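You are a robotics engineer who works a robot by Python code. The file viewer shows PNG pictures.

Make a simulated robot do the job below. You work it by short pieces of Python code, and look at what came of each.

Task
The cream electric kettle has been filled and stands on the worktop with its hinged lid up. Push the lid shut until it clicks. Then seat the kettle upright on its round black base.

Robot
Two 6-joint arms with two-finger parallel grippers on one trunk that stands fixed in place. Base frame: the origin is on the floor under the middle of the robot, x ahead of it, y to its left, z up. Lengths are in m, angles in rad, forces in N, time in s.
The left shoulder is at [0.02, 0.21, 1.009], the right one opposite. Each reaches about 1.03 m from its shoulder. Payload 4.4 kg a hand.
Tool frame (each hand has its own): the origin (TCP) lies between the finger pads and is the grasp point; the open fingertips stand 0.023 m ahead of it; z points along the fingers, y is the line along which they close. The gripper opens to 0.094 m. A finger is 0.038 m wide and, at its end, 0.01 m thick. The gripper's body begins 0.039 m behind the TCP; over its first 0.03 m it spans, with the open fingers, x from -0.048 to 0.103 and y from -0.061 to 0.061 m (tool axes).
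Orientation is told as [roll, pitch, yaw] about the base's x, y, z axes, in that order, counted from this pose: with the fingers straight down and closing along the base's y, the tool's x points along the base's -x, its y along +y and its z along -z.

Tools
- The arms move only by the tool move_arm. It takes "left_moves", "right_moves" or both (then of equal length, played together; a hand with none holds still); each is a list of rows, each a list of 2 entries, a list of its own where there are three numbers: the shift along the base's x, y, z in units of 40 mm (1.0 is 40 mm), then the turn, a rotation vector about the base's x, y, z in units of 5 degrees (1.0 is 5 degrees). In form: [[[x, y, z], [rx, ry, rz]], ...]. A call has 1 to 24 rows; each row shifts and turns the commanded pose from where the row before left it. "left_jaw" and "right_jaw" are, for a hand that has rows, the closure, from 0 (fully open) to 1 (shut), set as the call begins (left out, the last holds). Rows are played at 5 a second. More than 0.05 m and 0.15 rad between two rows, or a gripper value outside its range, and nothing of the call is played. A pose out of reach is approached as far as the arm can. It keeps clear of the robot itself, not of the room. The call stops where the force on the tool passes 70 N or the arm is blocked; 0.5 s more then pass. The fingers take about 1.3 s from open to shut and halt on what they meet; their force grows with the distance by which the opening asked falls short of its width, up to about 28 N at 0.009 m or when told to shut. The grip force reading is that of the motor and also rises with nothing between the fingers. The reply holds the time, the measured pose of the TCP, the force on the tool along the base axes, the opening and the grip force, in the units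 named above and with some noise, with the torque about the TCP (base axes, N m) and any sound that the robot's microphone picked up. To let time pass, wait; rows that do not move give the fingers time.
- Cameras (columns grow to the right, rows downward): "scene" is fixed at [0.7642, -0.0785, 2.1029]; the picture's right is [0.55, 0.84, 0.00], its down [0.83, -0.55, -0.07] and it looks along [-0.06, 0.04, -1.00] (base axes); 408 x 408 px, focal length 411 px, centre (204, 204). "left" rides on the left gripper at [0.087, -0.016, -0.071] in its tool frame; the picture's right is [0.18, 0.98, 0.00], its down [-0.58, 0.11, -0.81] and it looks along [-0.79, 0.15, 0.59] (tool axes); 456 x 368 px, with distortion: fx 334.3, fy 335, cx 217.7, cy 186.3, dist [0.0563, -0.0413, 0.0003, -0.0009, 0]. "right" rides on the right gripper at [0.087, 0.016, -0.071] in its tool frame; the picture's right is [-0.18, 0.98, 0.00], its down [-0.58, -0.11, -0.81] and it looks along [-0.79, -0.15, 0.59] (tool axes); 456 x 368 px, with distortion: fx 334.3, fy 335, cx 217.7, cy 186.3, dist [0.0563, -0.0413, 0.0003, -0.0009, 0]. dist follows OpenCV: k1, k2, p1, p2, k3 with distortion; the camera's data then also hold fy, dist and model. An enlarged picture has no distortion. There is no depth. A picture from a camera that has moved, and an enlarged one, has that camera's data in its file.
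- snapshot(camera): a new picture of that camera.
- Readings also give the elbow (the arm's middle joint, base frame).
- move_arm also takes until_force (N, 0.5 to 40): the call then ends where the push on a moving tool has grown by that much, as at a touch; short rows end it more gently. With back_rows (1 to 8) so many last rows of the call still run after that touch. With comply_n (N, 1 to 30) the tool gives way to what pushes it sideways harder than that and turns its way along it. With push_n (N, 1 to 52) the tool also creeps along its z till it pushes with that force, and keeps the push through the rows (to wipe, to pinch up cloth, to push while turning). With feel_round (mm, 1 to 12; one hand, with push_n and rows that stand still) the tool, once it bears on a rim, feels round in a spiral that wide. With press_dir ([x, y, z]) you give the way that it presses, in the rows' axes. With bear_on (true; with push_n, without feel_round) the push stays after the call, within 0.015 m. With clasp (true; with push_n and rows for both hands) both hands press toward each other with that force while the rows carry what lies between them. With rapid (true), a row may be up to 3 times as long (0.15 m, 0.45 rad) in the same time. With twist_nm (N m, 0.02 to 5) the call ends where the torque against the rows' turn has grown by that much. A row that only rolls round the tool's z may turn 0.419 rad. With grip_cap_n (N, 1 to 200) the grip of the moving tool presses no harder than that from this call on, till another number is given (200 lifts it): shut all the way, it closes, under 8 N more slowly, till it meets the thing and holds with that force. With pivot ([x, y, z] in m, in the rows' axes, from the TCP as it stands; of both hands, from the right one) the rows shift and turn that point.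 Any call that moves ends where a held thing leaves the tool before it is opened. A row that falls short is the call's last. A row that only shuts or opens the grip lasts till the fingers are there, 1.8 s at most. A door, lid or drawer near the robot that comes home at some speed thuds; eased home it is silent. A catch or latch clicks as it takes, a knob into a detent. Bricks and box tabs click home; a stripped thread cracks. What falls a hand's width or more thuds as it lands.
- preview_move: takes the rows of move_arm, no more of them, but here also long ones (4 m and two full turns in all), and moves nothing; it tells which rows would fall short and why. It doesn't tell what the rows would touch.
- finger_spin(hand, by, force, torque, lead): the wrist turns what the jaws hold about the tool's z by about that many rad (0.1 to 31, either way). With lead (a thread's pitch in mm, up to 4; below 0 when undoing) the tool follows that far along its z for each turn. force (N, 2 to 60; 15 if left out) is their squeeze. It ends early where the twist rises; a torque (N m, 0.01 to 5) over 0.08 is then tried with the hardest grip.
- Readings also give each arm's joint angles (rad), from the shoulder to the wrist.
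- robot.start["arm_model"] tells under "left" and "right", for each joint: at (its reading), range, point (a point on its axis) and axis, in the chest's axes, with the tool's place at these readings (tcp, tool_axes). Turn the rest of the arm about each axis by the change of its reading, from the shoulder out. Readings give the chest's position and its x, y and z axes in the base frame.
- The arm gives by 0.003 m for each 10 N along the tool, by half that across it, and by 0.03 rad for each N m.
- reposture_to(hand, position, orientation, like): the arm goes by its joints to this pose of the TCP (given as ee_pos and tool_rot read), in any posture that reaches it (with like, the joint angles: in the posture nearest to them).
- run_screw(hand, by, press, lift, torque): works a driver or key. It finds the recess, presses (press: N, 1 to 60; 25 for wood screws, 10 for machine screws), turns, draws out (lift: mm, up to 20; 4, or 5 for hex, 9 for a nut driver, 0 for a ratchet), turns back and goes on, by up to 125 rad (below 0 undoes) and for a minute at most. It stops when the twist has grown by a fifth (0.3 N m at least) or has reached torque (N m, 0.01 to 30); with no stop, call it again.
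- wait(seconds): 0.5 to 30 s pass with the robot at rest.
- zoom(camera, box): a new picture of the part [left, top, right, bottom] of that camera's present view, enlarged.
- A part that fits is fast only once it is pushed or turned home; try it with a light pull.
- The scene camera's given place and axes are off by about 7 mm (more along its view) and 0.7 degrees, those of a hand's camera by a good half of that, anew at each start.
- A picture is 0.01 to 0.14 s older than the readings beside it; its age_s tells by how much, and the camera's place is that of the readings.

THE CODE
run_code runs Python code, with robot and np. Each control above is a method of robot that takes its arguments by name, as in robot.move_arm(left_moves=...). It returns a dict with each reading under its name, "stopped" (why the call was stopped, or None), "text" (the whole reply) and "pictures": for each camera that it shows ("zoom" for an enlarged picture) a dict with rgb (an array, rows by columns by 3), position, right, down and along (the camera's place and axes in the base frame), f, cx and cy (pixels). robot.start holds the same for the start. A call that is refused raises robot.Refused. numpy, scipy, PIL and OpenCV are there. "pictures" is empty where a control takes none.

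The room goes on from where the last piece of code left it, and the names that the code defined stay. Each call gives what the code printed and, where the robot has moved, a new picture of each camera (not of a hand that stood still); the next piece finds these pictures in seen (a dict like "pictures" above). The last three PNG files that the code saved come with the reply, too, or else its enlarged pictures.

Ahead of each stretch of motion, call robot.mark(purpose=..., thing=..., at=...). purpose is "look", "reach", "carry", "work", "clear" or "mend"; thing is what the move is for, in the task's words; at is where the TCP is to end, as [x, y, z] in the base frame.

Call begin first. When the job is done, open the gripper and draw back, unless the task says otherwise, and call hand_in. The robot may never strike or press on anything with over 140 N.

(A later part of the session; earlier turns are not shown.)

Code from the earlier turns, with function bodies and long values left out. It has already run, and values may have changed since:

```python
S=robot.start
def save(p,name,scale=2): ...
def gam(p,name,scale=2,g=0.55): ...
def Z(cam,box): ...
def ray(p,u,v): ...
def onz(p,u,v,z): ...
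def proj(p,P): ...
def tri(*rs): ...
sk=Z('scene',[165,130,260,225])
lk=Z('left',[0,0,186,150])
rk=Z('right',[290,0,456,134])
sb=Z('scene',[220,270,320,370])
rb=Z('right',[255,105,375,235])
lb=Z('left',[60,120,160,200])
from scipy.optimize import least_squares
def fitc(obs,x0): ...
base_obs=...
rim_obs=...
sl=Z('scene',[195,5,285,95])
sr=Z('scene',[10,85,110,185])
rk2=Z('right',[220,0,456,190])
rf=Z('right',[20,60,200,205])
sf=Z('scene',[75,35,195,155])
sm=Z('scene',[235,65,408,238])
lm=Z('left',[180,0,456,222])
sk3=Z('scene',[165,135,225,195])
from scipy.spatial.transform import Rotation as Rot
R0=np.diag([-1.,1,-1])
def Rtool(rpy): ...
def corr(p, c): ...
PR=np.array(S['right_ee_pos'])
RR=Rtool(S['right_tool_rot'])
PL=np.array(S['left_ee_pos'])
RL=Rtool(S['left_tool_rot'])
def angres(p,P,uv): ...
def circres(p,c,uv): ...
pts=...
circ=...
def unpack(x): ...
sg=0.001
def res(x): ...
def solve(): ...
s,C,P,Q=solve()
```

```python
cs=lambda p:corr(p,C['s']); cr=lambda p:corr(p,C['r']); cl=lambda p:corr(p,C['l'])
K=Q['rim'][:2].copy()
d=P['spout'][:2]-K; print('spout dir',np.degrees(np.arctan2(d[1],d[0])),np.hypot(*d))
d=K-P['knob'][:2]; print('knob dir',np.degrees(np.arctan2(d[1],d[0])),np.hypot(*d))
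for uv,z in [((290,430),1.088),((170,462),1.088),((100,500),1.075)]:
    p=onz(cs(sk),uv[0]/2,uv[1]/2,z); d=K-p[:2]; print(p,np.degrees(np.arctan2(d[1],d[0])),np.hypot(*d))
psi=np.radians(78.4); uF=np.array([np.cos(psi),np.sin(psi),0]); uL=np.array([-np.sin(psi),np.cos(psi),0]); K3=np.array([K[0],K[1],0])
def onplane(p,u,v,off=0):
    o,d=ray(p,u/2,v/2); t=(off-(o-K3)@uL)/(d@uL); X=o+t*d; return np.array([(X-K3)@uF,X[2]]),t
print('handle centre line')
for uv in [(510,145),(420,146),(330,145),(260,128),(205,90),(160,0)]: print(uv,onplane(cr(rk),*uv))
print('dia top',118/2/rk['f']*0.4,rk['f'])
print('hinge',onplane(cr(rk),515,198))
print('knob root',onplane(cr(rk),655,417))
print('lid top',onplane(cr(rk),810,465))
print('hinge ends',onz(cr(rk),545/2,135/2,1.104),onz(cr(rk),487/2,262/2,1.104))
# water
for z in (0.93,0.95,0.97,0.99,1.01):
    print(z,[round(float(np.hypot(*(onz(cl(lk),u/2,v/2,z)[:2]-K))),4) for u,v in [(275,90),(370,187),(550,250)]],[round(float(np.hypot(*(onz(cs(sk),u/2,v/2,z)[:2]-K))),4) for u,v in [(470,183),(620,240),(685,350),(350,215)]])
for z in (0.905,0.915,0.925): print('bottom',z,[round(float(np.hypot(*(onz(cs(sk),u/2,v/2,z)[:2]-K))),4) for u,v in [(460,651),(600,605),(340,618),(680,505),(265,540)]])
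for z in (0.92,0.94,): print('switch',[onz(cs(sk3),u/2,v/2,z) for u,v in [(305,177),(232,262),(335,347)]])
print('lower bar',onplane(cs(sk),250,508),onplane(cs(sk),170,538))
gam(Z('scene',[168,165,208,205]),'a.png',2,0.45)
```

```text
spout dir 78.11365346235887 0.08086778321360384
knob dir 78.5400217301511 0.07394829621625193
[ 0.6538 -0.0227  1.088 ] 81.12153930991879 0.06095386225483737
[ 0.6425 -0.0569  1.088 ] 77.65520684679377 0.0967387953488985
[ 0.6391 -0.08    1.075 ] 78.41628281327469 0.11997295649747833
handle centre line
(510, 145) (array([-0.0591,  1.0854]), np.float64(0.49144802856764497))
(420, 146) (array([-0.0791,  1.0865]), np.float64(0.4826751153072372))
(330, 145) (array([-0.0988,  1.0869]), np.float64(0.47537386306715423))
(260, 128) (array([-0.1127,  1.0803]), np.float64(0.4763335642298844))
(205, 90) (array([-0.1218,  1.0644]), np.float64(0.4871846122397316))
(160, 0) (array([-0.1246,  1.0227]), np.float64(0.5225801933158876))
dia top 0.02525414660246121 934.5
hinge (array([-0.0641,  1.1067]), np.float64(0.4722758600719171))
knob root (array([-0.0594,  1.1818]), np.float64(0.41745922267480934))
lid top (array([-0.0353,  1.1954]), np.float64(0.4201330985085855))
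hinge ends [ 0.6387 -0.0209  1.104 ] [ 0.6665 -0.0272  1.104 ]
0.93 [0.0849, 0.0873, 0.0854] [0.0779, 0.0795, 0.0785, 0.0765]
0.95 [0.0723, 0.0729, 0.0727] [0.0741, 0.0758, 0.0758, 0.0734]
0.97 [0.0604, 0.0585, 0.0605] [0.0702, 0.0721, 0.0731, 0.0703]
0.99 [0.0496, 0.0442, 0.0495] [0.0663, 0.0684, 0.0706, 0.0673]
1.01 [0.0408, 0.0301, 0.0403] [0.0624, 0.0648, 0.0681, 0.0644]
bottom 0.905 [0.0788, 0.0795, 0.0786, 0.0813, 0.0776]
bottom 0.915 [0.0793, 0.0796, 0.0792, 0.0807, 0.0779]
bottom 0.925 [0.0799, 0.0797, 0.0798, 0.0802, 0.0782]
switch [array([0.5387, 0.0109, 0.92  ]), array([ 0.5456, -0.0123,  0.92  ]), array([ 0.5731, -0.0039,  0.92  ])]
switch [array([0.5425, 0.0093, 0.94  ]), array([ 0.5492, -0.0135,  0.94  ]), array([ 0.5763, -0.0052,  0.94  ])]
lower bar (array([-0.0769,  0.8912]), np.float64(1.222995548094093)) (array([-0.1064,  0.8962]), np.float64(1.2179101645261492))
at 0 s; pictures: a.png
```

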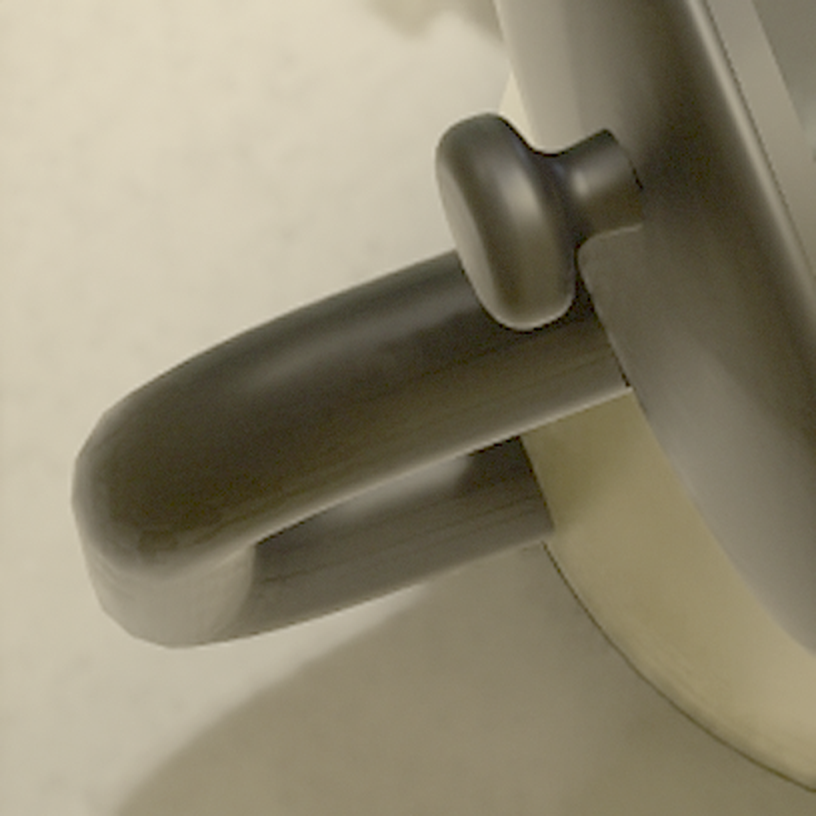

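```python
AM=S['arm_model']['right']; CH=np.array(S['chest position'])
def fk(q,all=False):
    R=np.eye(3);t=np.zeros(3);Ps=[]
    for i in range(7):
        a=np.array(AM['axis'][i]);p=np.array(AM['point'][i]); Ps.append(R@p+t+CH)
        if np.linalg.norm(a)<0.5: continue
        Ri=Rot.from_rotvec(a/np.linalg.norm(a)*(q[i]-AM['at'][i])).as_matrix()
        t=R@(p-Ri@p)+t; R=R@Ri
    T=R@np.array(AM['tcp'])+t+CH; M=R@np.array(AM['tool_axes']).T
    return (T,M,Ps) if all else (T,M)
def ik(Pw,Rw,q0):
    idx=[0,1,3,4,5,6]
    def f(x):
        q=np.zeros(7);q[idx]=x;T,M=fk(q); return np.r_[T-Pw,0.3*Rot.from_matrix(M@Rw.T).as_rotvec()]
    s=least_squares(f,np.array(q0)[idx]); q=np.zeros(7);q[idx]=s.x; return q,np.linalg.norm(s.fun)
def Rh(psi,p):
    p=np.radians(p)
    z=np.array([np.cos(p)*np.cos(psi),np.cos(p)*np.sin(psi),-np.sin(p)]); x=np.array([np.sin(p)*np.cos(psi),np.sin(p)*np.sin(psi),np.cos(p)])
    return np.array([x,np.cross(z,x),z]).T
def KP(r,z,l=0): return K3+r*uF+l*uL+np.array([0,0,z])
def rows_from(poses):
    out=[]
    for (p0,r0),(p1,r1) in zip(poses[:-1],poses[1:]):
        out.append([list(map(float,(p1-p0)/0.04)),list(map(float,Rot.from_matrix(r1@r0.T).as_rotvec()/np.radians(5)))])
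    return out
def ease(n,a=0.25):
    t=(np.arange(n)+0.5)/n; v=np.minimum(1,np.minimum(t,1-t)/a); s=np.r_[0,np.cumsum(v)]; return s/s[-1]
def slerp(r0,r1,s): return Rot.from_rotvec(s*Rot.from_matrix(r1@r0.T).as_rotvec()).as_matrix()@r0
def show(r):
    print(r['stopped']); print(r['text'])
Rpre=Rh(psi,25); Ppre=KP(-0.080,1.184)-Rpre[:,2]*(0.023+0.03)
poses1=[(PR+(Ppre-PR)*s_+np.array([0,-0.03,0.03])*np.sin(np.pi*s_),slerp(RR,Rpre,s_)) for s_ in ease(20)]
q=np.array(S['right_joint angles'])
for p_,r_ in poses1[::2]:
    q,e=ik(p_,r_,q); print(p_,q,round(e,4))
B=Q['base'][:2].copy()
more=[(KP(-0.008,1.16),Rh(psi,55)),(KP(-0.13,1.15),Rh(psi,20)),(KP(-0.095,1.078),Rh(psi,0))]
for a in (65,50,40,35):
    s_=(78.4-a)/(78.4-35); c=K+(B-K)*s_; a=np.radians(a)
    more.append((np.r_[c-0.095*np.array([np.cos(a),np.sin(a)]),1.13],Rh(a,0)))
for p_,r_ in more:
    q,e=ik(p_,r_,q); print(p_,q,round(e,4),fk(q,True)[2][3])
print(robot.preview_move(right_moves=rows_from(poses1))['text'])
print(robot.preview_move(right_moves=rows_from(poses1[::4]+more))['text'])
```

```text
[ 0.4945 -0.1922  1.4093] [-0.555   0.2432  0.      1.2446 -0.3079  1.8312  0.4997] 0.0
[ 0.4983 -0.1919  1.4064] [-0.54    0.255   0.      1.2253 -0.2761  1.8397  0.5334] 0.0
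[ 0.5097 -0.1909  1.3975] [-0.4952  0.288   0.      1.1726 -0.1792  1.859   0.6377] 0.0
[ 0.5278 -0.1879  1.382 ] [-0.426   0.3314  0.      1.112  -0.0228  1.8627  0.8108] 0.0
[ 0.5469 -0.1813  1.3623] [-0.3582  0.3633  0.      1.0907  0.1396  1.8189  0.9951] 0.0
[ 0.566  -0.17    1.3378] [-0.2991  0.3822  0.      1.1189  0.2922  1.7194  1.1661] 0.0
[ 0.585  -0.1535  1.3082] [-0.2513  0.3936  0.      1.189   0.4337  1.5699  1.3113] 0.0
[ 0.6041 -0.1323  1.2738] [-0.216   0.4061  0.      1.2843  0.5723  1.3842  1.424 ] 0.0
[ 0.6222 -0.1088  1.2379] [-0.1938  0.4258  0.      1.381   0.7146  1.1899  1.4968] 0.0
[ 0.6336 -0.0931  1.2143] [-0.1844  0.4444  0.      1.4388  0.8173  1.0656  1.5229] 0.0
[ 0.6374 -0.0878  1.2064] [-0.1819  0.4518  0.      1.4568  0.8547  1.0248  1.5276] 0.0
[0.6616 0.0297 1.16  ] [-0.4636  0.632   0.      1.3457  0.2088  0.9557  2.1127] 0.0 [ 0.2967 -0.201   1.3874]
[ 0.637  -0.0898  1.15  ] [-0.1131  0.5038  0.      1.5376  1.0188  1.0106  1.3041] 0.0 [ 0.2801 -0.3157  1.3845]
[ 0.6441 -0.0555  1.078 ] [-0.0242  0.6844  0.      1.5997  1.4534  1.1717  0.8496] 0.0 [ 0.3474 -0.3178  1.327 ]
[ 0.7393 -0.0812  1.13  ] [-0.0259  0.705   0.      1.3688  1.5019  1.0012  1.0139] 0.0 [ 0.3542 -0.3147  1.3208]
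[ 0.8486 -0.1044  1.13  ] [-0.0216  0.8455  0.      1.0754  1.5412  0.7837  1.1077] 0.0 [ 0.3971 -0.2981  1.2736]
[ 0.9236 -0.1171  1.13  ] [-0.0373  0.9819  0.      0.7938  1.4749  0.6156  1.2561] 0.0 [ 0.4314 -0.2728  1.2255]
[ 0.962  -0.1227  1.13  ] [-0.0546  1.0794  0.      0.5925  1.3514  0.5299  1.4192] 0.0 [ 0.4511 -0.251   1.1896]
every row is in reach
every row is in reach
at 0 s; pictures: scene
```

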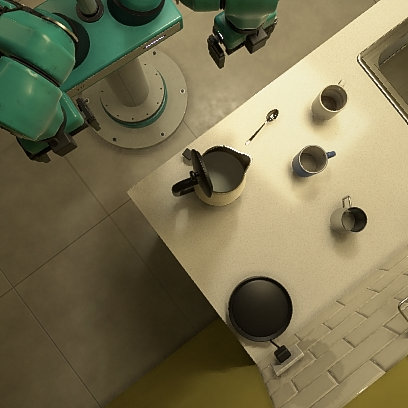

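```python
robot.mark(purpose='reach',thing='kettle lid',at=list(map(float,Ppre)))
r=robot.move_arm(right_moves=rows_from(poses1),right_jaw=1.0); show(r)
cmd=(Ppre.copy(),Rpre.copy()); r1=r
```

```text
None
time_s: 4.5
left_ee_pos: [0.5019, 0.1704, 1.3594]
left_tool_rot: [0.0, 0.001, 0.001]
left_contact_force: [0.3, -0.8, 0.7]
left_moment: [-0.01, -0.01, 0.02]
left_width: 0.094
left_finger_force: 0.0
left_joint angles: [-0.553, 0.241, 0.0, 1.393, -0.298, 1.691, 0.545]
left_elbow: [0.1481, 0.2847, 1.4534]
right_ee_pos: [0.6378, -0.0873, 1.2054]
right_tool_rot: [-0.002, 1.136, -1.777]
right_contact_force: [0.0, 0.0, -0.1]
right_moment: [-0.02, -0.02, -0.06]
right_width: 0.0
right_finger_force: 21.2
right_joint angles: [-0.182, 0.452, 0.0, 1.459, 0.857, 1.021, 1.527]
right_elbow: [0.2575, -0.3069, 1.4017]
right joints allow a turn about the tool's z of: [1.396, -4.538]
chest position: [0.0, -0.0002, 1.0083]
chest axes: [[1.0, 0.0, 0.0], [0.0, 1.0, 0.0], [0.0, 0.0, 1.0]]
at 4 s; pictures: scene, right
```

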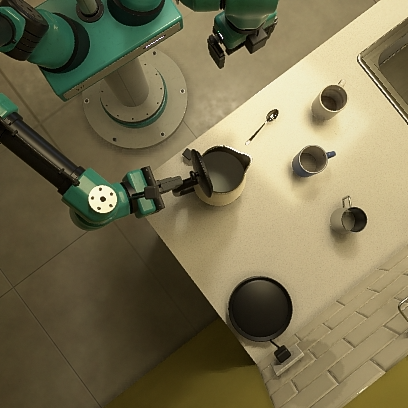

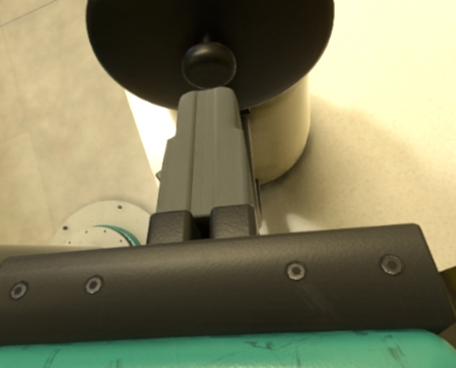

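```python
r2a=Z('right',[70,0,350,226]); gam(r2a,'a.png',2,0.55)
s2a=Z('scene',[135,135,235,235]); gam(s2a,'b.png',2,0.55)
print(2*proj(cr(r2a),P['knob']))
Pn=np.array(r1['right_ee_pos']);Rn=Rtool(r1['right_tool_rot'])
print(Rn,Rpre)
for t in [(0.018,0,0.023),(-0.018,0,0.023)]: print(2*proj(cr(r2a),Pn+Rn@t),2*proj(cs(s2a),Pn+Rn@t))
```

```text
[477.6543 224.4385]
[[ 0.0862  0.9792  0.1837]
 [ 0.4123 -0.203   0.8881]
 [ 0.907  -0.0008 -0.4212]] [[ 0.085   0.9796  0.1822]
 [ 0.414  -0.2011  0.8878]
 [ 0.9063  0.     -0.4226]]
[450.8681 293.667 ] [379.9068 354.7797]
[506.5894 513.798 ] [335.2805 389.1744]
at 4 s; pictures: a.png, b.png
```

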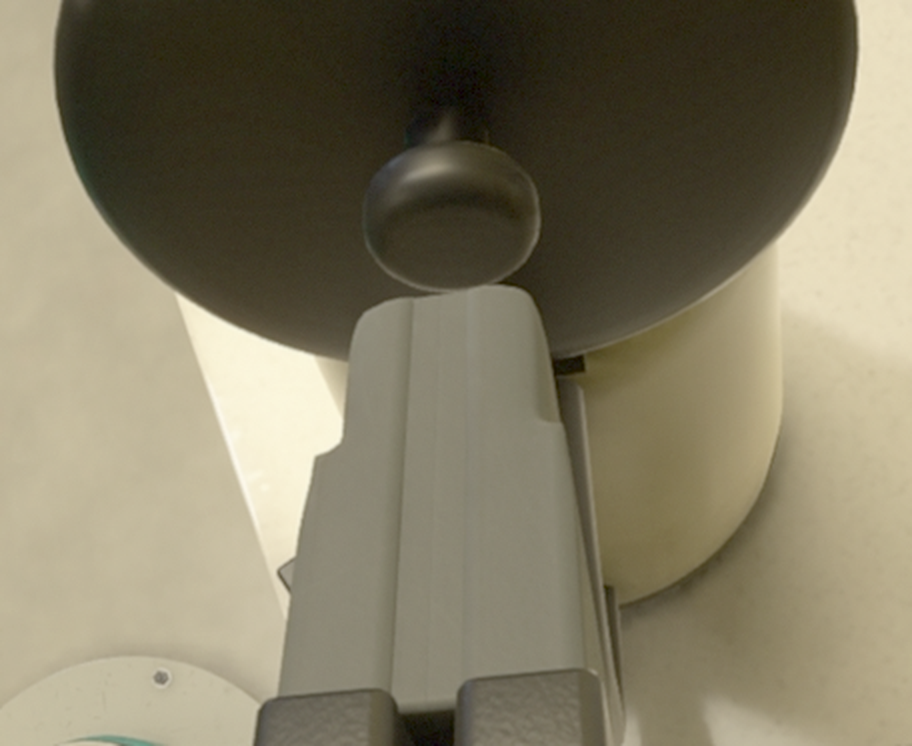

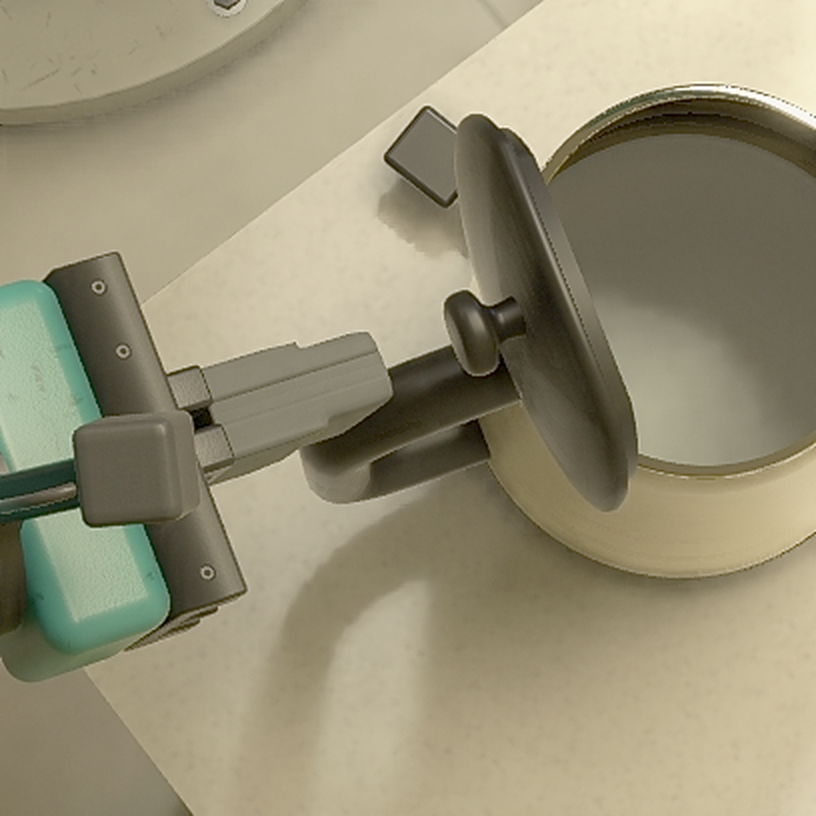

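```python
pts['knob'][1].append(('r',r2a,(452,215)))
s,C,P,Q=solve()
K=Q['rim'][:2].copy();K3=np.r_[K,0]
d=P['spout'][:2]-P['knob'][:2]; print(np.degrees(np.arctan2(d[1],d[0])))
print('bottom r',[round(float(np.hypot(*(onz(cr(r2a),u/2,v/2,0.912)[:2]-K))),4) for u,v in [(630,602),(700,568),(750,515),(778,440)]])
print('knob',(P['knob']-K3)@uF,(P['knob']-K3)@uL)
print('hinge',onplane(cr(rk),515,198))
print('lid top',onplane(cr(rk),810,465))
for uv in [(510,145),(420,146),(330,145),(260,128),(205,90),(160,0)]: print(uv,onplane(cr(rk),*uv))
# lid outline -> its plane
lid_obs=[(cr(rk),[(735,24),(640,57),(590,100),(830,65),(885,170),(500,260),(478,345)]),(cr(r2a),[(55,70),(90,195),(180,295),(320,356),(640,337),(780,240),(857,40)]),(cs(sk),[(240,163),(385,581),(222,200),(340,545)])]
def f(x):
    a,rc,zc,rad,l=x; n=-np.sin(a)*uF+np.cos(a)*np.array([0,0,1.]); c=KP(rc,zc,l); out=[]
    for p,uvs in lid_obs:
        for u,v in uvs:
            o,d=ray(p,u/2,v/2); X=o+d*((c-o)@n)/(d@n); out.append((np.linalg.norm(X-c)-rad)*abs(d@n))
    return out
sl_=least_squares(f,[1.3,-0.05,1.165,0.061,0]); print(np.degrees(sl_.x[0]),sl_.x,np.round(sl_.fun*1000,1))
```

```text
18.269905633096663 149
{'s': array([-0.0077,  0.0023, -0.0019, -0.0036,  0.0006, -0.0023]), 'r': array([-0.0009,  0.0012, -0.0012, -0.    , -0.0015, -0.0037]), 'l': array([ 0.0039, -0.0009, -0.0035,  0.0038, -0.0001, -0.0014])}
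spout [0.6783 0.1167 1.1036] [0.003  0.0016 0.004 ]
knob [ 0.6459 -0.0352  1.187 ] [0.0006 0.0013 0.0017]
corner [ 1.1645 -0.1609  0.9092] [0.006  0.0025 0.0065]
tile [ 1.1529 -0.0235  0.9105] [0.0051 0.0021 0.0052]
socket [ 1.1397 -0.0417  1.019 ] [0.0052 0.0023 0.005 ]
m1 [0.7744 0.3073 0.9897] [0.0033 0.0027 0.0048]
m2 [0.6413 0.4473 0.9889] [0.0027 0.0041 0.006 ]
base [ 1.0362 -0.0669  0.936   0.0897] [0.004  0.0018 0.0045 0.0007]
basein [ 1.0351 -0.0667  0.9296  0.0789] [0.0042 0.0019 0.0048 0.0009]
rim [0.6619 0.038  1.1024 0.0601] [0.0014 0.0012 0.002  0.0004]
blue [0.7647 0.2731 1.0035 0.0393] [0.0026 0.0022 0.0038 0.0005]
white [0.6558 0.4154 1.002  0.0395] [0.0023 0.0032 0.0047 0.0005]
steel [0.9614 0.275  1.0008 0.0348] [0.0035 0.0026 0.0039 0.0006]
[0.0182 0.0484 0.2451]
77.97073581604397
bottom r [0.0762, 0.0766, 0.0771, 0.0773]
knob -0.07490144832151385 0.000964329321207345
hinge (array([-0.0642,  1.1093]), np.float64(0.47001450445423953))
lid top (array([-0.0357,  1.1977]), np.float64(0.41814496004054796))
(510, 145) (array([-0.0591,  1.088 ]), np.float64(0.4891174550380985))
(420, 146) (array([-0.079 ,  1.0892]), np.float64(0.4803377424771762))
(330, 145) (array([-0.0987,  1.0895]), np.float64(0.4730252410855318))
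(260, 128) (array([-0.1125,  1.083 ]), np.float64(0.47395041930527204))
(205, 90) (array([-0.1215,  1.0672]), np.float64(0.4847328503406701))
(160, 0) (array([-0.1242,  1.0257]), np.float64(0.5199642332537214))
80.20960189672799 [ 1.3999 -0.0554  1.1707  0.0578  0.0009] [ 0.1 -0.5 -0.6  0.4 -0.2 -0.4  0.4 -0.   0.1  0.4 -0.1  0.6  0.2 -0.5
  0.2  0.5 -0.5 -0.1]
at 4 s; pictures: none, as the robot has not moved
```

```python
psi=np.radians(78.1); uF=np.array([np.cos(psi),np.sin(psi),0]); uL=np.array([-np.sin(psi),np.cos(psi),0]); UP=np.array([0,0,1.])
Hg=KP(-0.064,1.109,0.0005)
def push_pose(th,p):
    t=np.radians(th); al=np.cos(t)*uF+np.sin(t)*UP; n=-np.sin(t)*uF+np.cos(t)*UP
    c=Hg+0.075*al+0.0243*n; R=Rh(psi,p); dl=np.radians(p-(90-th))
    return c-R[:,2]*(0.023+0.0055+0.0055*abs(np.sin(dl))),R
p0=push_pose(80,28)
poses2=[cmd]+[(cmd[0]+(p0[0]-cmd[0])*s_,slerp(cmd[1],p0[1],s_)) for s_ in (0.25,0.5,0.75)]+[push_pose(th,28+(80-th)/72*32) for th in np.linspace(80,8,19)]
for p_,_ in poses2[::3]: print(p_)
robot.mark(purpose='work',thing='kettle lid',at=list(map(float,poses2[-1][0])))
r=robot.move_arm(right_moves=rows_from(poses2),until_force=5); show(r); print(poses2[-1][0]); cmd=poses2[-1]
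```

```text
[ 0.6374 -0.0878  1.2064]
[ 0.6397 -0.0679  1.2025]
[ 0.643  -0.0493  1.2034]
[ 0.6468 -0.0312  1.2036]
[ 0.6505 -0.0137  1.2002]
[0.6538 0.0017 1.1942]
[0.6566 0.0153 1.1854]
[0.659  0.0267 1.1742]
None
time_s: 10.2
left_ee_pos: [0.5019, 0.1704, 1.3594]
left_tool_rot: [0.0, 0.001, 0.001]
left_contact_force: [-0.4, -0.4, -1.2]
left_moment: [0.01, 0.01, 0.01]
left_width: 0.094
left_finger_force: 0.0
left_joint angles: [-0.553, 0.241, 0.0, 1.393, -0.298, 1.691, 0.545]
left_elbow: [0.1481, 0.2847, 1.4534]
right_ee_pos: [0.661, 0.0299, 1.1708]
right_tool_rot: [0.0, 0.528, -1.779]
right_contact_force: [-1.3, 0.0, -0.8]
right_moment: [0.0, -0.03, 0.01]
right_width: 0.0
right_finger_force: 22.1
right_joint angles: [-0.489, 0.639, 0.0, 1.316, 0.115, 1.021, 2.197]
right_elbow: [0.2938, -0.194, 1.387]
right joints allow a turn about the tool's z of: [0.698, -5.061]
chest position: [0.0, -0.0002, 1.0083]
chest axes: [[1.0, -0.0001, 0.0], [0.0001, 1.0, 0.0], [0.0, 0.0, 1.0]]
heard: click
[0.6597 0.0299 1.17  ]
at 10 s; pictures: scene, right
```

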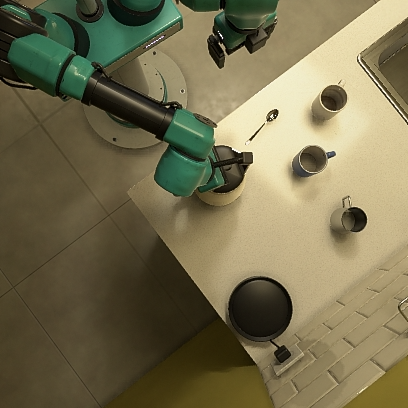

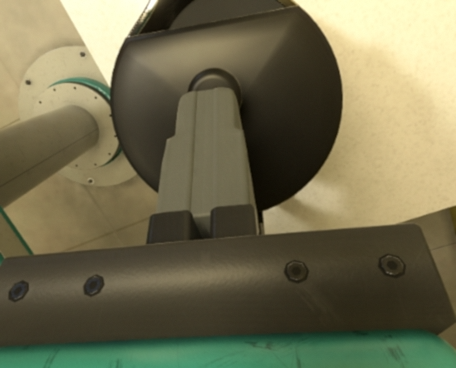

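```python
r3=r
l3=Z('left',[0,0,186,150]); gam(l3,'a.png',2,0.55)
r3a=Z('right',[80,0,370,234]); gam(r3a,'b.png',2,0.55)
s3=Z('scene',[165,130,260,225]); gam(s3,'c.png',2,0.6)
for th in (0,4,8):
    t=np.radians(th); al=np.cos(t)*uF+np.sin(t)*UP; n=-np.sin(t)*uF+np.cos(t)*UP
    print(th,2*proj(cr(r3a),Hg+0.086*al+0.0243*n),2*proj(cr(r3a),Hg+0.075*al+0.0243*n))
```

```text
0 [411.5391 230.7769] [424.8322 315.028 ]
4 [408.8104 251.0401] [423.1896 336.1603]
8 [406.578  275.9925] [422.0105 361.0418]
at 10 s; pictures: a.png, b.png, c.png
```

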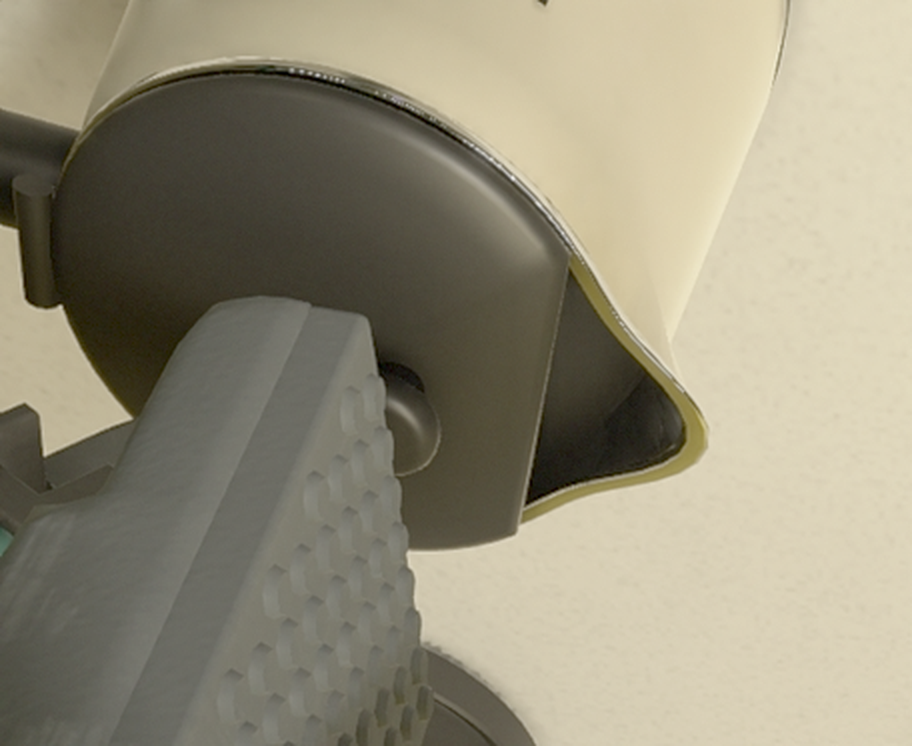

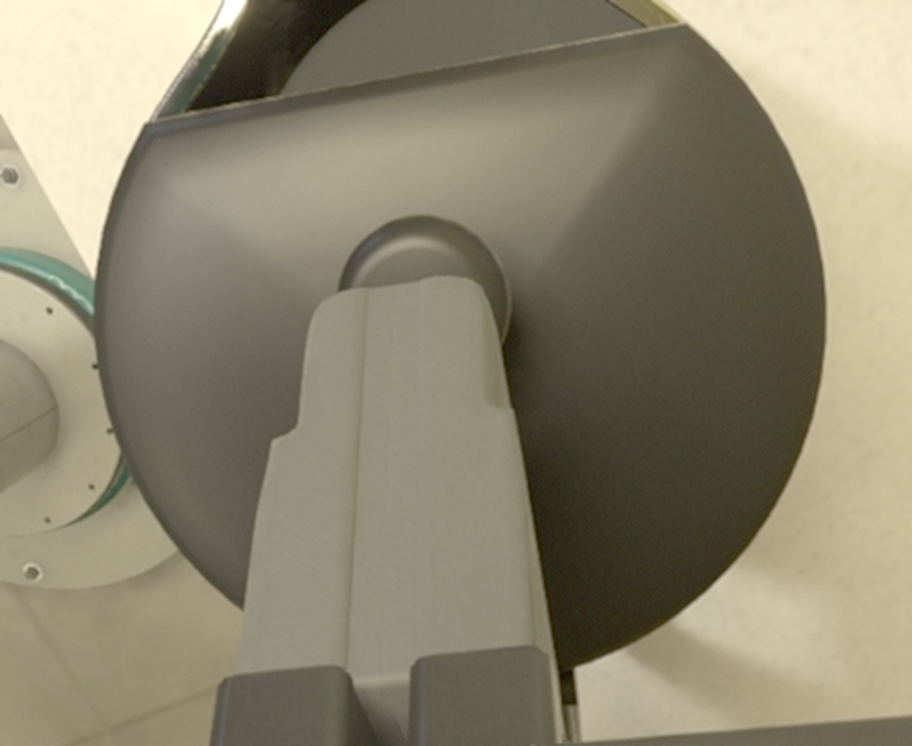

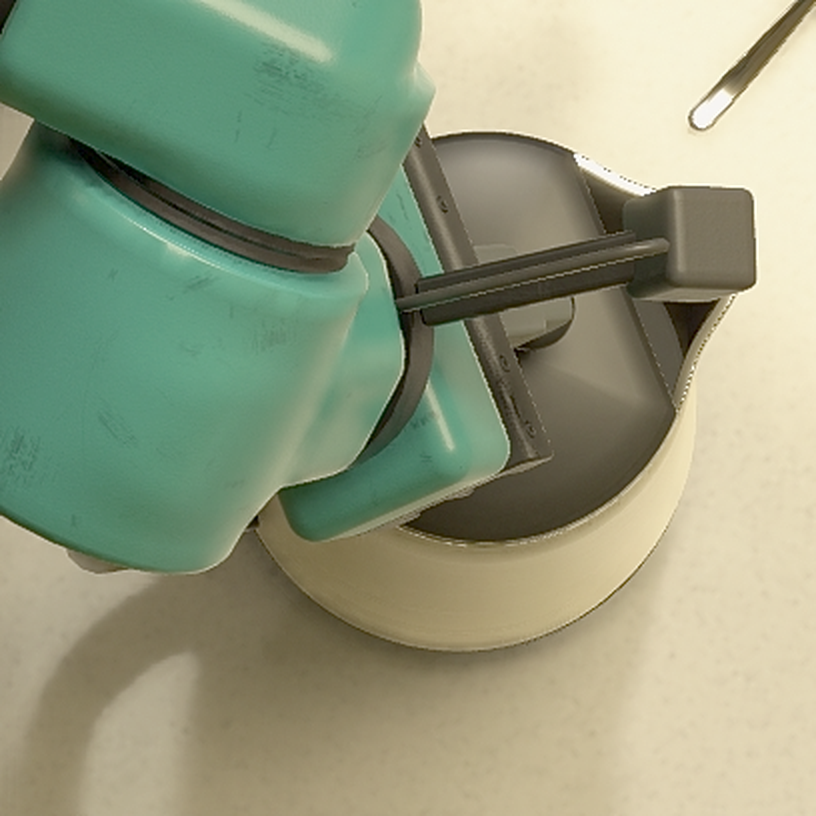

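```python
pts['lidA']=([.62,.08,1.108],[('l',l3,(567,255)),('r',r3a,(148,122)),('s',s3,(573,152))],3)
pts['lidB']=([.72,.06,1.108],[('l',l3,(517,533)),('r',r3a,(684,26)),('s',s3,(676,408))],3)
pts['knob2']=([.664,.05,1.13],[('l',l3,(393,428)),('r',r3a,(425,300))],5)
circ['lid']=([.662,.038,1.106,.058],[('l',l3,[(260,73),(140,95),(400,105),(500,178),(450,549)]),('r',r3a,[(95,300),(130,470),(235,600),(826,310),(780,130),(760,535),(620,650)]),('s',s3,[(490,132),(500,541),(620,485)])])
s,C,P,Q=solve()
K=Q['rim'][:2].copy();K3=np.r_[K,0]
for k in ('lidA','lidB','knob2','knob','spout'): print(k,(P[k]-K3)@uF,(P[k]-K3)@uL,P[k][2])
d=P['lidA']-P['lidB'];print(np.degrees(np.arctan2(d[1],d[0]))-90)
print('hinge',onplane(cr(rk),515,198),tri(ray(cr(rk),545/2,135/2),ray(cl(l3),33/2,184/2)))
```

```text
24.975229450986582 180
{'s': array([-0.0063,  0.0013, -0.0007, -0.0034,  0.0015, -0.0005]), 'r': array([-0.0007,  0.0004, -0.0017,  0.0001, -0.0015, -0.004 ]), 'l': array([ 0.0053, -0.0027, -0.0048,  0.0039,  0.0002, -0.0017])}
spout [0.6777 0.1159 1.104 ] [0.0028 0.0013 0.0039]
knob [ 0.6459 -0.035   1.1869] [0.0006 0.0012 0.0015]
corner [ 1.1617 -0.1616  0.9109] [0.0047 0.0023 0.0058]
tile [ 1.1503 -0.0247  0.912 ] [0.0035 0.0018 0.0044]
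socket [ 1.1375 -0.0426  1.0201] [0.004  0.0021 0.0045]
m1 [0.7737 0.306  0.9897] [0.0027 0.0022 0.0046]
m2 [0.6409 0.4462 0.9885] [0.0023 0.0036 0.0058]
lidA [0.6303 0.0872 1.1077] [0.0008 0.0007 0.0017]
lidB [0.7085 0.0706 1.1093] [0.0008 0.0006 0.0026]
knob2 [0.6641 0.0507 1.1305] [0.0009 0.0009 0.0027]
base [ 1.0342 -0.0678  0.9374  0.0894] [0.0027 0.0016 0.0038 0.0006]
basein [ 1.033  -0.0677  0.931   0.0786] [0.003  0.0016 0.0041 0.0008]
rim [0.6612 0.0372 1.1032 0.06  ] [0.0009 0.0008 0.0015 0.0003]
blue [0.764  0.2718 1.0036 0.0393] [0.0019 0.0016 0.0036 0.0005]
white [0.6554 0.4143 1.0017 0.0394] [0.0018 0.0026 0.0045 0.0005]
steel [0.9603 0.2735 1.001  0.0347] [0.0024 0.0021 0.0037 0.0005]
lid [0.6608 0.037  1.1076 0.0592] [0.0005 0.0005 0.0012 0.0004]
[0.0182 0.0548 0.2443]
lidA 0.04253854581045775 0.04060668560139242 1.1076860412669487
lidB 0.042477397298730485 -0.03933042271211172 1.1093021840831305
knob2 0.013868331434259121 -2.91784793185721e-06 1.1305299453322437
knob -0.07378721132529942 0.00011246088826284533 1.1869302816556362
spout 0.0804110491838757 6.491137790385327e-05 1.1040478945100451
78.05617115710066
hinge (array([-0.0641,  1.1104]), np.float64(0.4685687306573241)) (array([ 0.6363, -0.021 ,  1.1064]), [0.0009482990745628721, 0.0009482990745625739])
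at 10 s; pictures: none, as the robot has not moved
```

```python
def bez(Ps,s):
    Ps=[np.array(p,float) for p in Ps]
    while len(Ps)>1: Ps=[a+(b-a)*s for a,b in zip(Ps[:-1],Ps[1:])]
    return Ps[0]
Pg0=KP(-0.122,1.078)
poses3=[(bez([cmd[0],KP(-0.06,1.195),KP(-0.135,1.17),Pg0],s_),Rh(psi,60*(1-s_))) for s_ in ease(13)]
hl=np.array([(-0.059,1.089),(-0.079,1.09),(-0.099,1.09),(-0.1125,1.084),(-0.1215,1.068),(-0.124,1.05),(-0.124,1.026),(-0.124,1.0)])
for p_,R_ in poses3:
    body=[p_+R_@np.array([x,0,z]) for x in np.linspace(-0.048,0.03,9) for z in (-0.039,-0.07)]
    dm=min(np.hypot((b-K3)@uF-h[0],b[2]-h[1]) for b in body for h in hl)-0.011
    tip=p_+R_@np.array([-0.019,0,0.023])
    print(round(dm,3),round((tip-K3)@uF,3),round(tip[2],3))
robot.mark(purpose='reach',thing='kettle handle',at=list(map(float,Pg0)))
r=robot.move_arm(right_moves=rows_from(poses3),right_jaw=0.25); show(r); cmd=poses3[-1]; r4=r; print(cmd[0])
r4a=Z('right',[50,0,390,274]); gam(r4a,'a.png',2,0.55)
s4=Z('scene',[150,145,230,225]); gam(s4,'b.png',2,0.55)
```

```text
0.079 -0.012 1.141
0.079 -0.014 1.142
0.079 -0.021 1.144
0.077 -0.031 1.148
0.073 -0.046 1.149
0.068 -0.06 1.148
0.063 -0.073 1.143
0.056 -0.084 1.136
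0.05 -0.094 1.124
0.043 -0.1 1.109
0.036 -0.103 1.091
0.031 -0.102 1.074
0.027 -0.1 1.063
0.026 -0.099 1.059
None
time_s: 13.2
left_ee_pos: [0.5019, 0.1704, 1.3594]
left_tool_rot: [0.0, 0.001, 0.001]
left_contact_force: [0.0, -1.1, 0.9]
left_moment: [-0.01, 0.01, 0.02]
left_width: 0.094
left_finger_force: 0.0
left_joint angles: [-0.553, 0.241, 0.0, 1.393, -0.298, 1.691, 0.545]
left_elbow: [0.1481, 0.2847, 1.4534]
right_ee_pos: [0.6368, -0.0809, 1.0774]
right_tool_rot: [-2.933, 1.566, 1.573]
right_contact_force: [0.0, 0.3, 0.1]
right_moment: [0.01, -0.02, 0.0]
right_width: 0.0709
right_finger_force: 0.1
right_joint angles: [0.016, 0.661, 0.0, 1.623, 1.435, 1.203, 0.843]
right_elbow: [0.3379, -0.3313, 1.3292]
right joints allow a turn about the tool's z of: [2.094, -3.84]
chest position: [0.0, -0.0002, 1.0083]
chest axes: [[1.0, 0.0, 0.0], [0.0, 1.0, 0.0], [0.0, 0.0, 1.0]]
[ 0.6361 -0.0822  1.078 ]
at 13 s; pictures: scene, right, a.png, b.png
```

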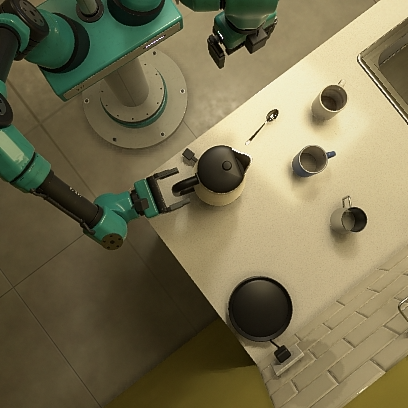

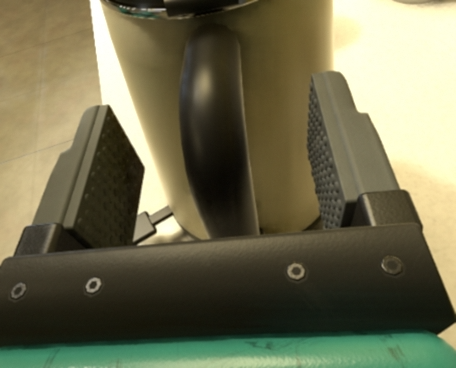

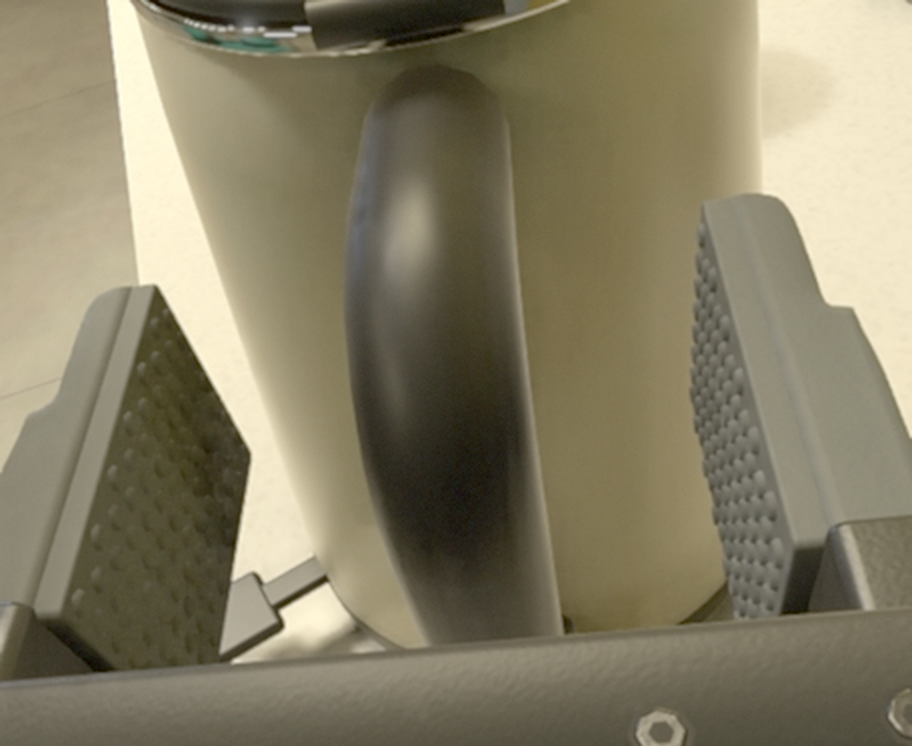

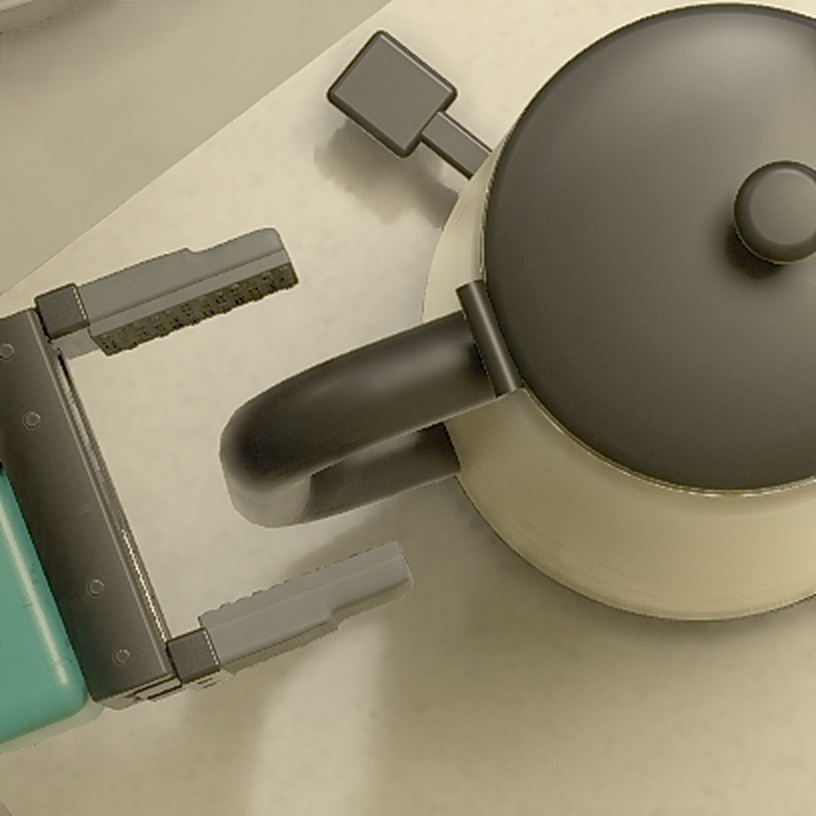

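```python
Pn=np.array(r4['right_ee_pos']);Rn=Rtool(r4['right_tool_rot']);print(Rn)
for t,uv in [((0.018,0.0354,0.023),(285,246)),((-0.018,0.0354,0.023),(299,282)),((0.018,-0.0354,0.023),(398,541))]:
    t=np.array(t)*[1,-1,1]; X=Pn+Rn@t; print(2*proj(cs(s4),X),uv,onz(cs(s4),uv[0]/2,uv[1]/2,X[2])-X)
def tl(X): return Rn.T@(X-Pn)
print('palm low',tl(onz(cs(s4),115/2,501/2,1.048)),'palm top',tl(onz(cs(s4),105/2,495/2,1.107)))
print('pad rear',tl(onz(cs(s4),90/2,322/2,1.096)))
print('handle outer',tl(onz(cs(s4),221/2,460/2,1.055)),tl(onz(cs(s4),232/2,500/2,0.99)))
for a,b,z in [((366,118),(505,103),1.09),((348,230),(514,215),1.09)]:
    print([tl(onz(cr(r4a),u/2,v/2,z)) for u,v in (a,b)])
def onr(p,u,v,rr):
    o,d=ray(p,u/2,v/2); return o+d*(rr-(o-K3)@uF)/(d@uF)
for a,b in [((374,510),(541,485)),((424,640),(562,620))]:
    print([tl(onr(cr(r4a),u,v,-0.124)) for u,v in (a,b)])
```

```text
[[ 0.      0.9788  0.2049]
 [-0.0048 -0.2049  0.9788]
 [ 1.     -0.001   0.0047]]
[298.1218 264.2139] (285, 246) [-0.0055 -0.0002  0.    ]
[307.1379 284.7856] (299, 282) [-0.0018 -0.0013  0.    ]
[403.9537 535.5315] (398, 541) [ 0.0003 -0.0019  0.    ]
palm low [-0.0292 -0.0036 -0.0422] palm top [ 0.0298  0.0013 -0.0399]
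pad rear [ 0.0187 -0.0406 -0.029 ]
handle outer [-0.0223 -0.0027 -0.0132] [-0.0873  0.0006 -0.017 ]
[array([ 0.0123, -0.012 ,  0.0673]), array([0.0123, 0.0111, 0.0645])]
[array([ 0.0124, -0.0129,  0.038 ]), array([0.0124, 0.0114, 0.0354])]
[array([-0.0007, -0.0102, -0.0034]), array([ 0.0007,  0.0117, -0.0035])]
[array([-0.0369, -0.0111, -0.0036]), array([-0.0342,  0.0114, -0.0036])]
at 13 s; pictures: none, as the robot has not moved
```

```python
steps=np.cumsum([0,0.005,0.005,0.005,0.005,0.003,0.002])
poses4=[(cmd[0]+uF*d_,cmd[1]) for d_ in steps]
robot.mark(purpose='reach',thing='kettle handle',at=list(map(float,poses4[-1][0])))
r=robot.move_arm(right_moves=rows_from(poses4),until_force=3.5)
def sh(r):
    print('stopped',r['stopped']); print('\n'.join(l for l in r['text'].split('\n') if not l.startswith(('left','chest'))))
sh(r); cmd=poses4[-1]
if r['stopped'] is None:
    r=robot.move_arm(right_moves=[[[0,0,0],[0,0,0]]],right_jaw=1.0); sh(r)
r5=r
r5a=Z('right',[50,0,390,274]); gam(r5a,'a.png',2,0.55)
s5=Z('scene',[160,130,260,230]); gam(s5,'b.png',2,0.55)
l5=Z('left',[0,0,186,150]); gam(l5,'c.png',2,0.55)
```

```text
stopped None
time_s: 14.9
right_ee_pos: [0.641, -0.057, 1.0777]
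right_tool_rot: [-2.757, 1.566, 1.749]
right_contact_force: [0.1, 0.1, -0.4]
right_moment: [0.04, 0.0, 0.0]
right_width: 0.0709
right_finger_force: 0.0
right_joint angles: [-0.019, 0.681, 0.0, 1.611, 1.459, 1.175, 0.841]
right_elbow: [0.3426, -0.3189, 1.3277]
right joints allow a turn about the tool's z of: [2.094, -3.84]
stopped None
time_s: 16.1
right_ee_pos: [0.6409, -0.0571, 1.0778]
right_tool_rot: [-2.985, 1.568, 1.523]
right_contact_force: [0.1, -0.3, 0.1]
right_mean force: [0.25, -0.02, -0.2]
right_moment: [0.01, -0.02, 0.03]
right_width: 0.0242
right_finger_force: 27.7
right_joint angles: [-0.019, 0.681, 0.0, 1.609, 1.457, 1.175, 0.841]
right_elbow: [0.3426, -0.3189, 1.3277]
right joints allow a turn about the tool's z of: [2.094, -3.84]
at 16 s; pictures: scene, right, a.png, b.png, c.png
```

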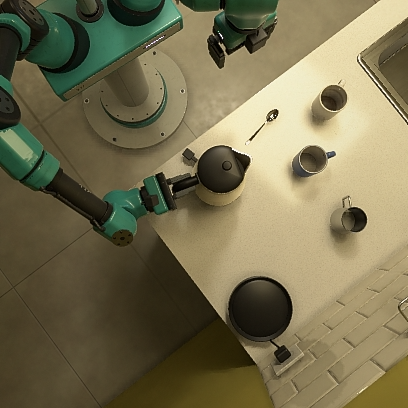

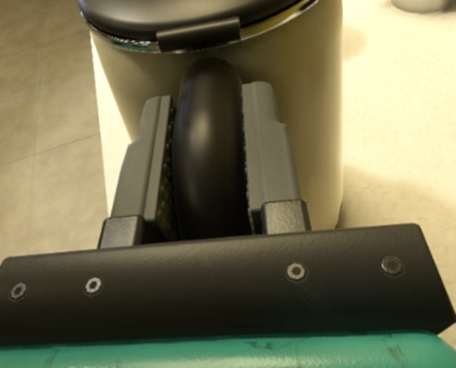

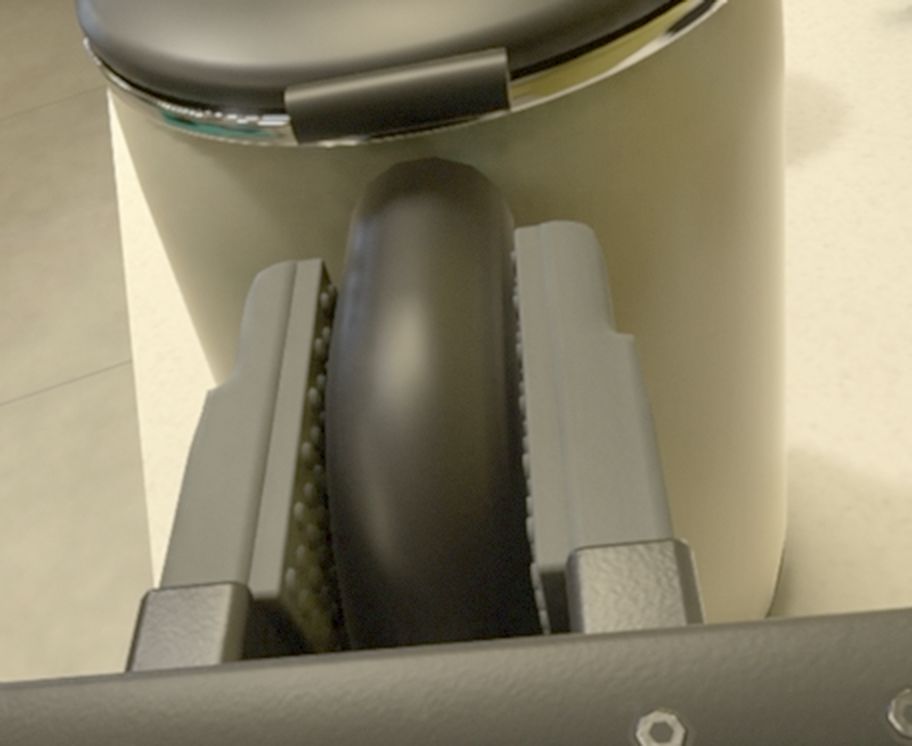

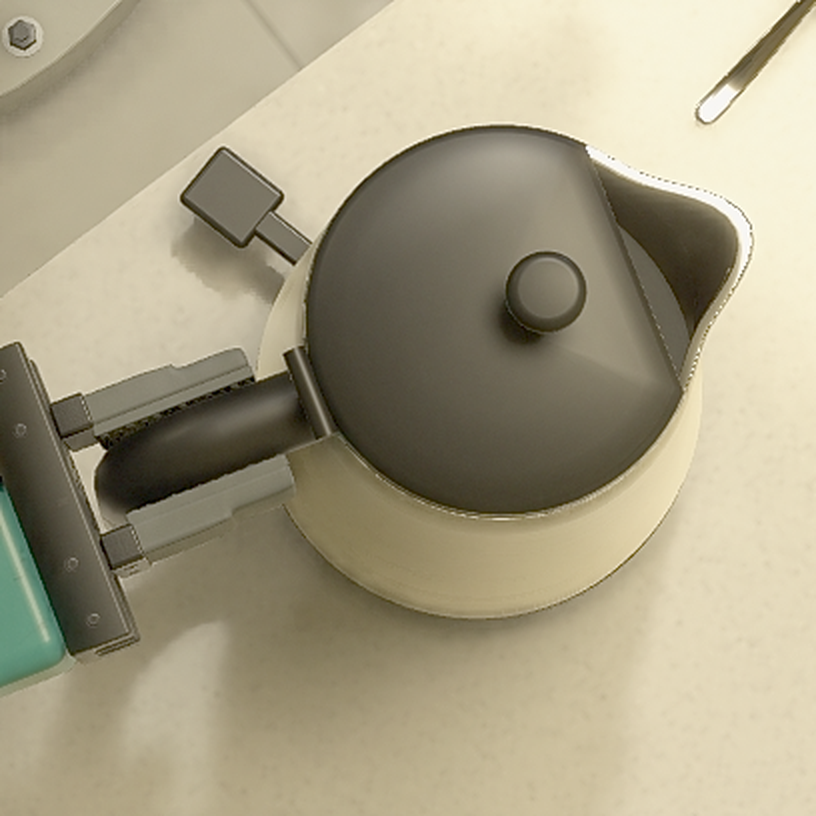

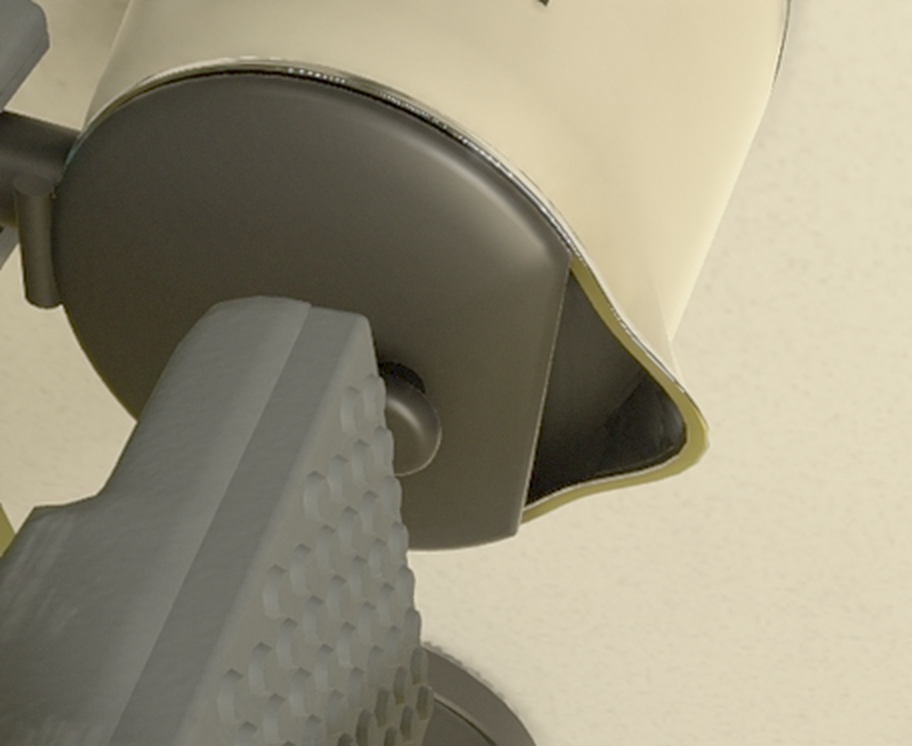

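```python
Pgr=np.array(r5['right_ee_pos']);Rgr=Rtool(r5['right_tool_rot']); cmd_g=cmd
poses5=[(cmd[0]+np.array([0.015*s_*s_,0,0.065*s_]),Rh(psi,-2*min(1,s_*5))) for s_ in ease(8,0.45)]
robot.mark(purpose='carry',thing='kettle',at=list(map(float,poses5[-1][0])))
r=robot.move_arm(right_moves=rows_from(poses5)); sh(r); cmd=poses5[-1]; r6=r; print(cmd[0]); print(Rtool(r['right_tool_rot']))
r6a=Z('right',[50,0,390,274]); gam(r6a,'a.png',2,0.55)
s6=Z('scene',[160,130,260,230]); gam(s6,'b.png',2,0.55)
l6=Z('left',[0,0,223,180]); gam(l6,'c.png',2,0.55)
```

```text
stopped None
time_s: 18.4
right_ee_pos: [0.6563, -0.0578, 1.1425]
right_tool_rot: [-3.127, 1.541, 1.37]
right_contact_force: [-0.5, -0.5, -13.7]
right_moment: [-1.05, 0.22, -0.01]
right_width: 0.0239
right_finger_force: 27.9
right_joint angles: [-0.054, 0.623, 0.0, 1.531, 1.449, 1.173, 0.981]
right_elbow: [0.3278, -0.3172, 1.3506]
right joints allow a turn about the tool's z of: [1.92, -3.84]
[ 0.6562 -0.0578  1.143 ]
[[-0.0059  0.9769  0.2136]
 [-0.0292 -0.2137  0.9765]
 [ 0.9996 -0.0004  0.0298]]
at 18 s; pictures: scene, right, a.png, b.png, c.png
```

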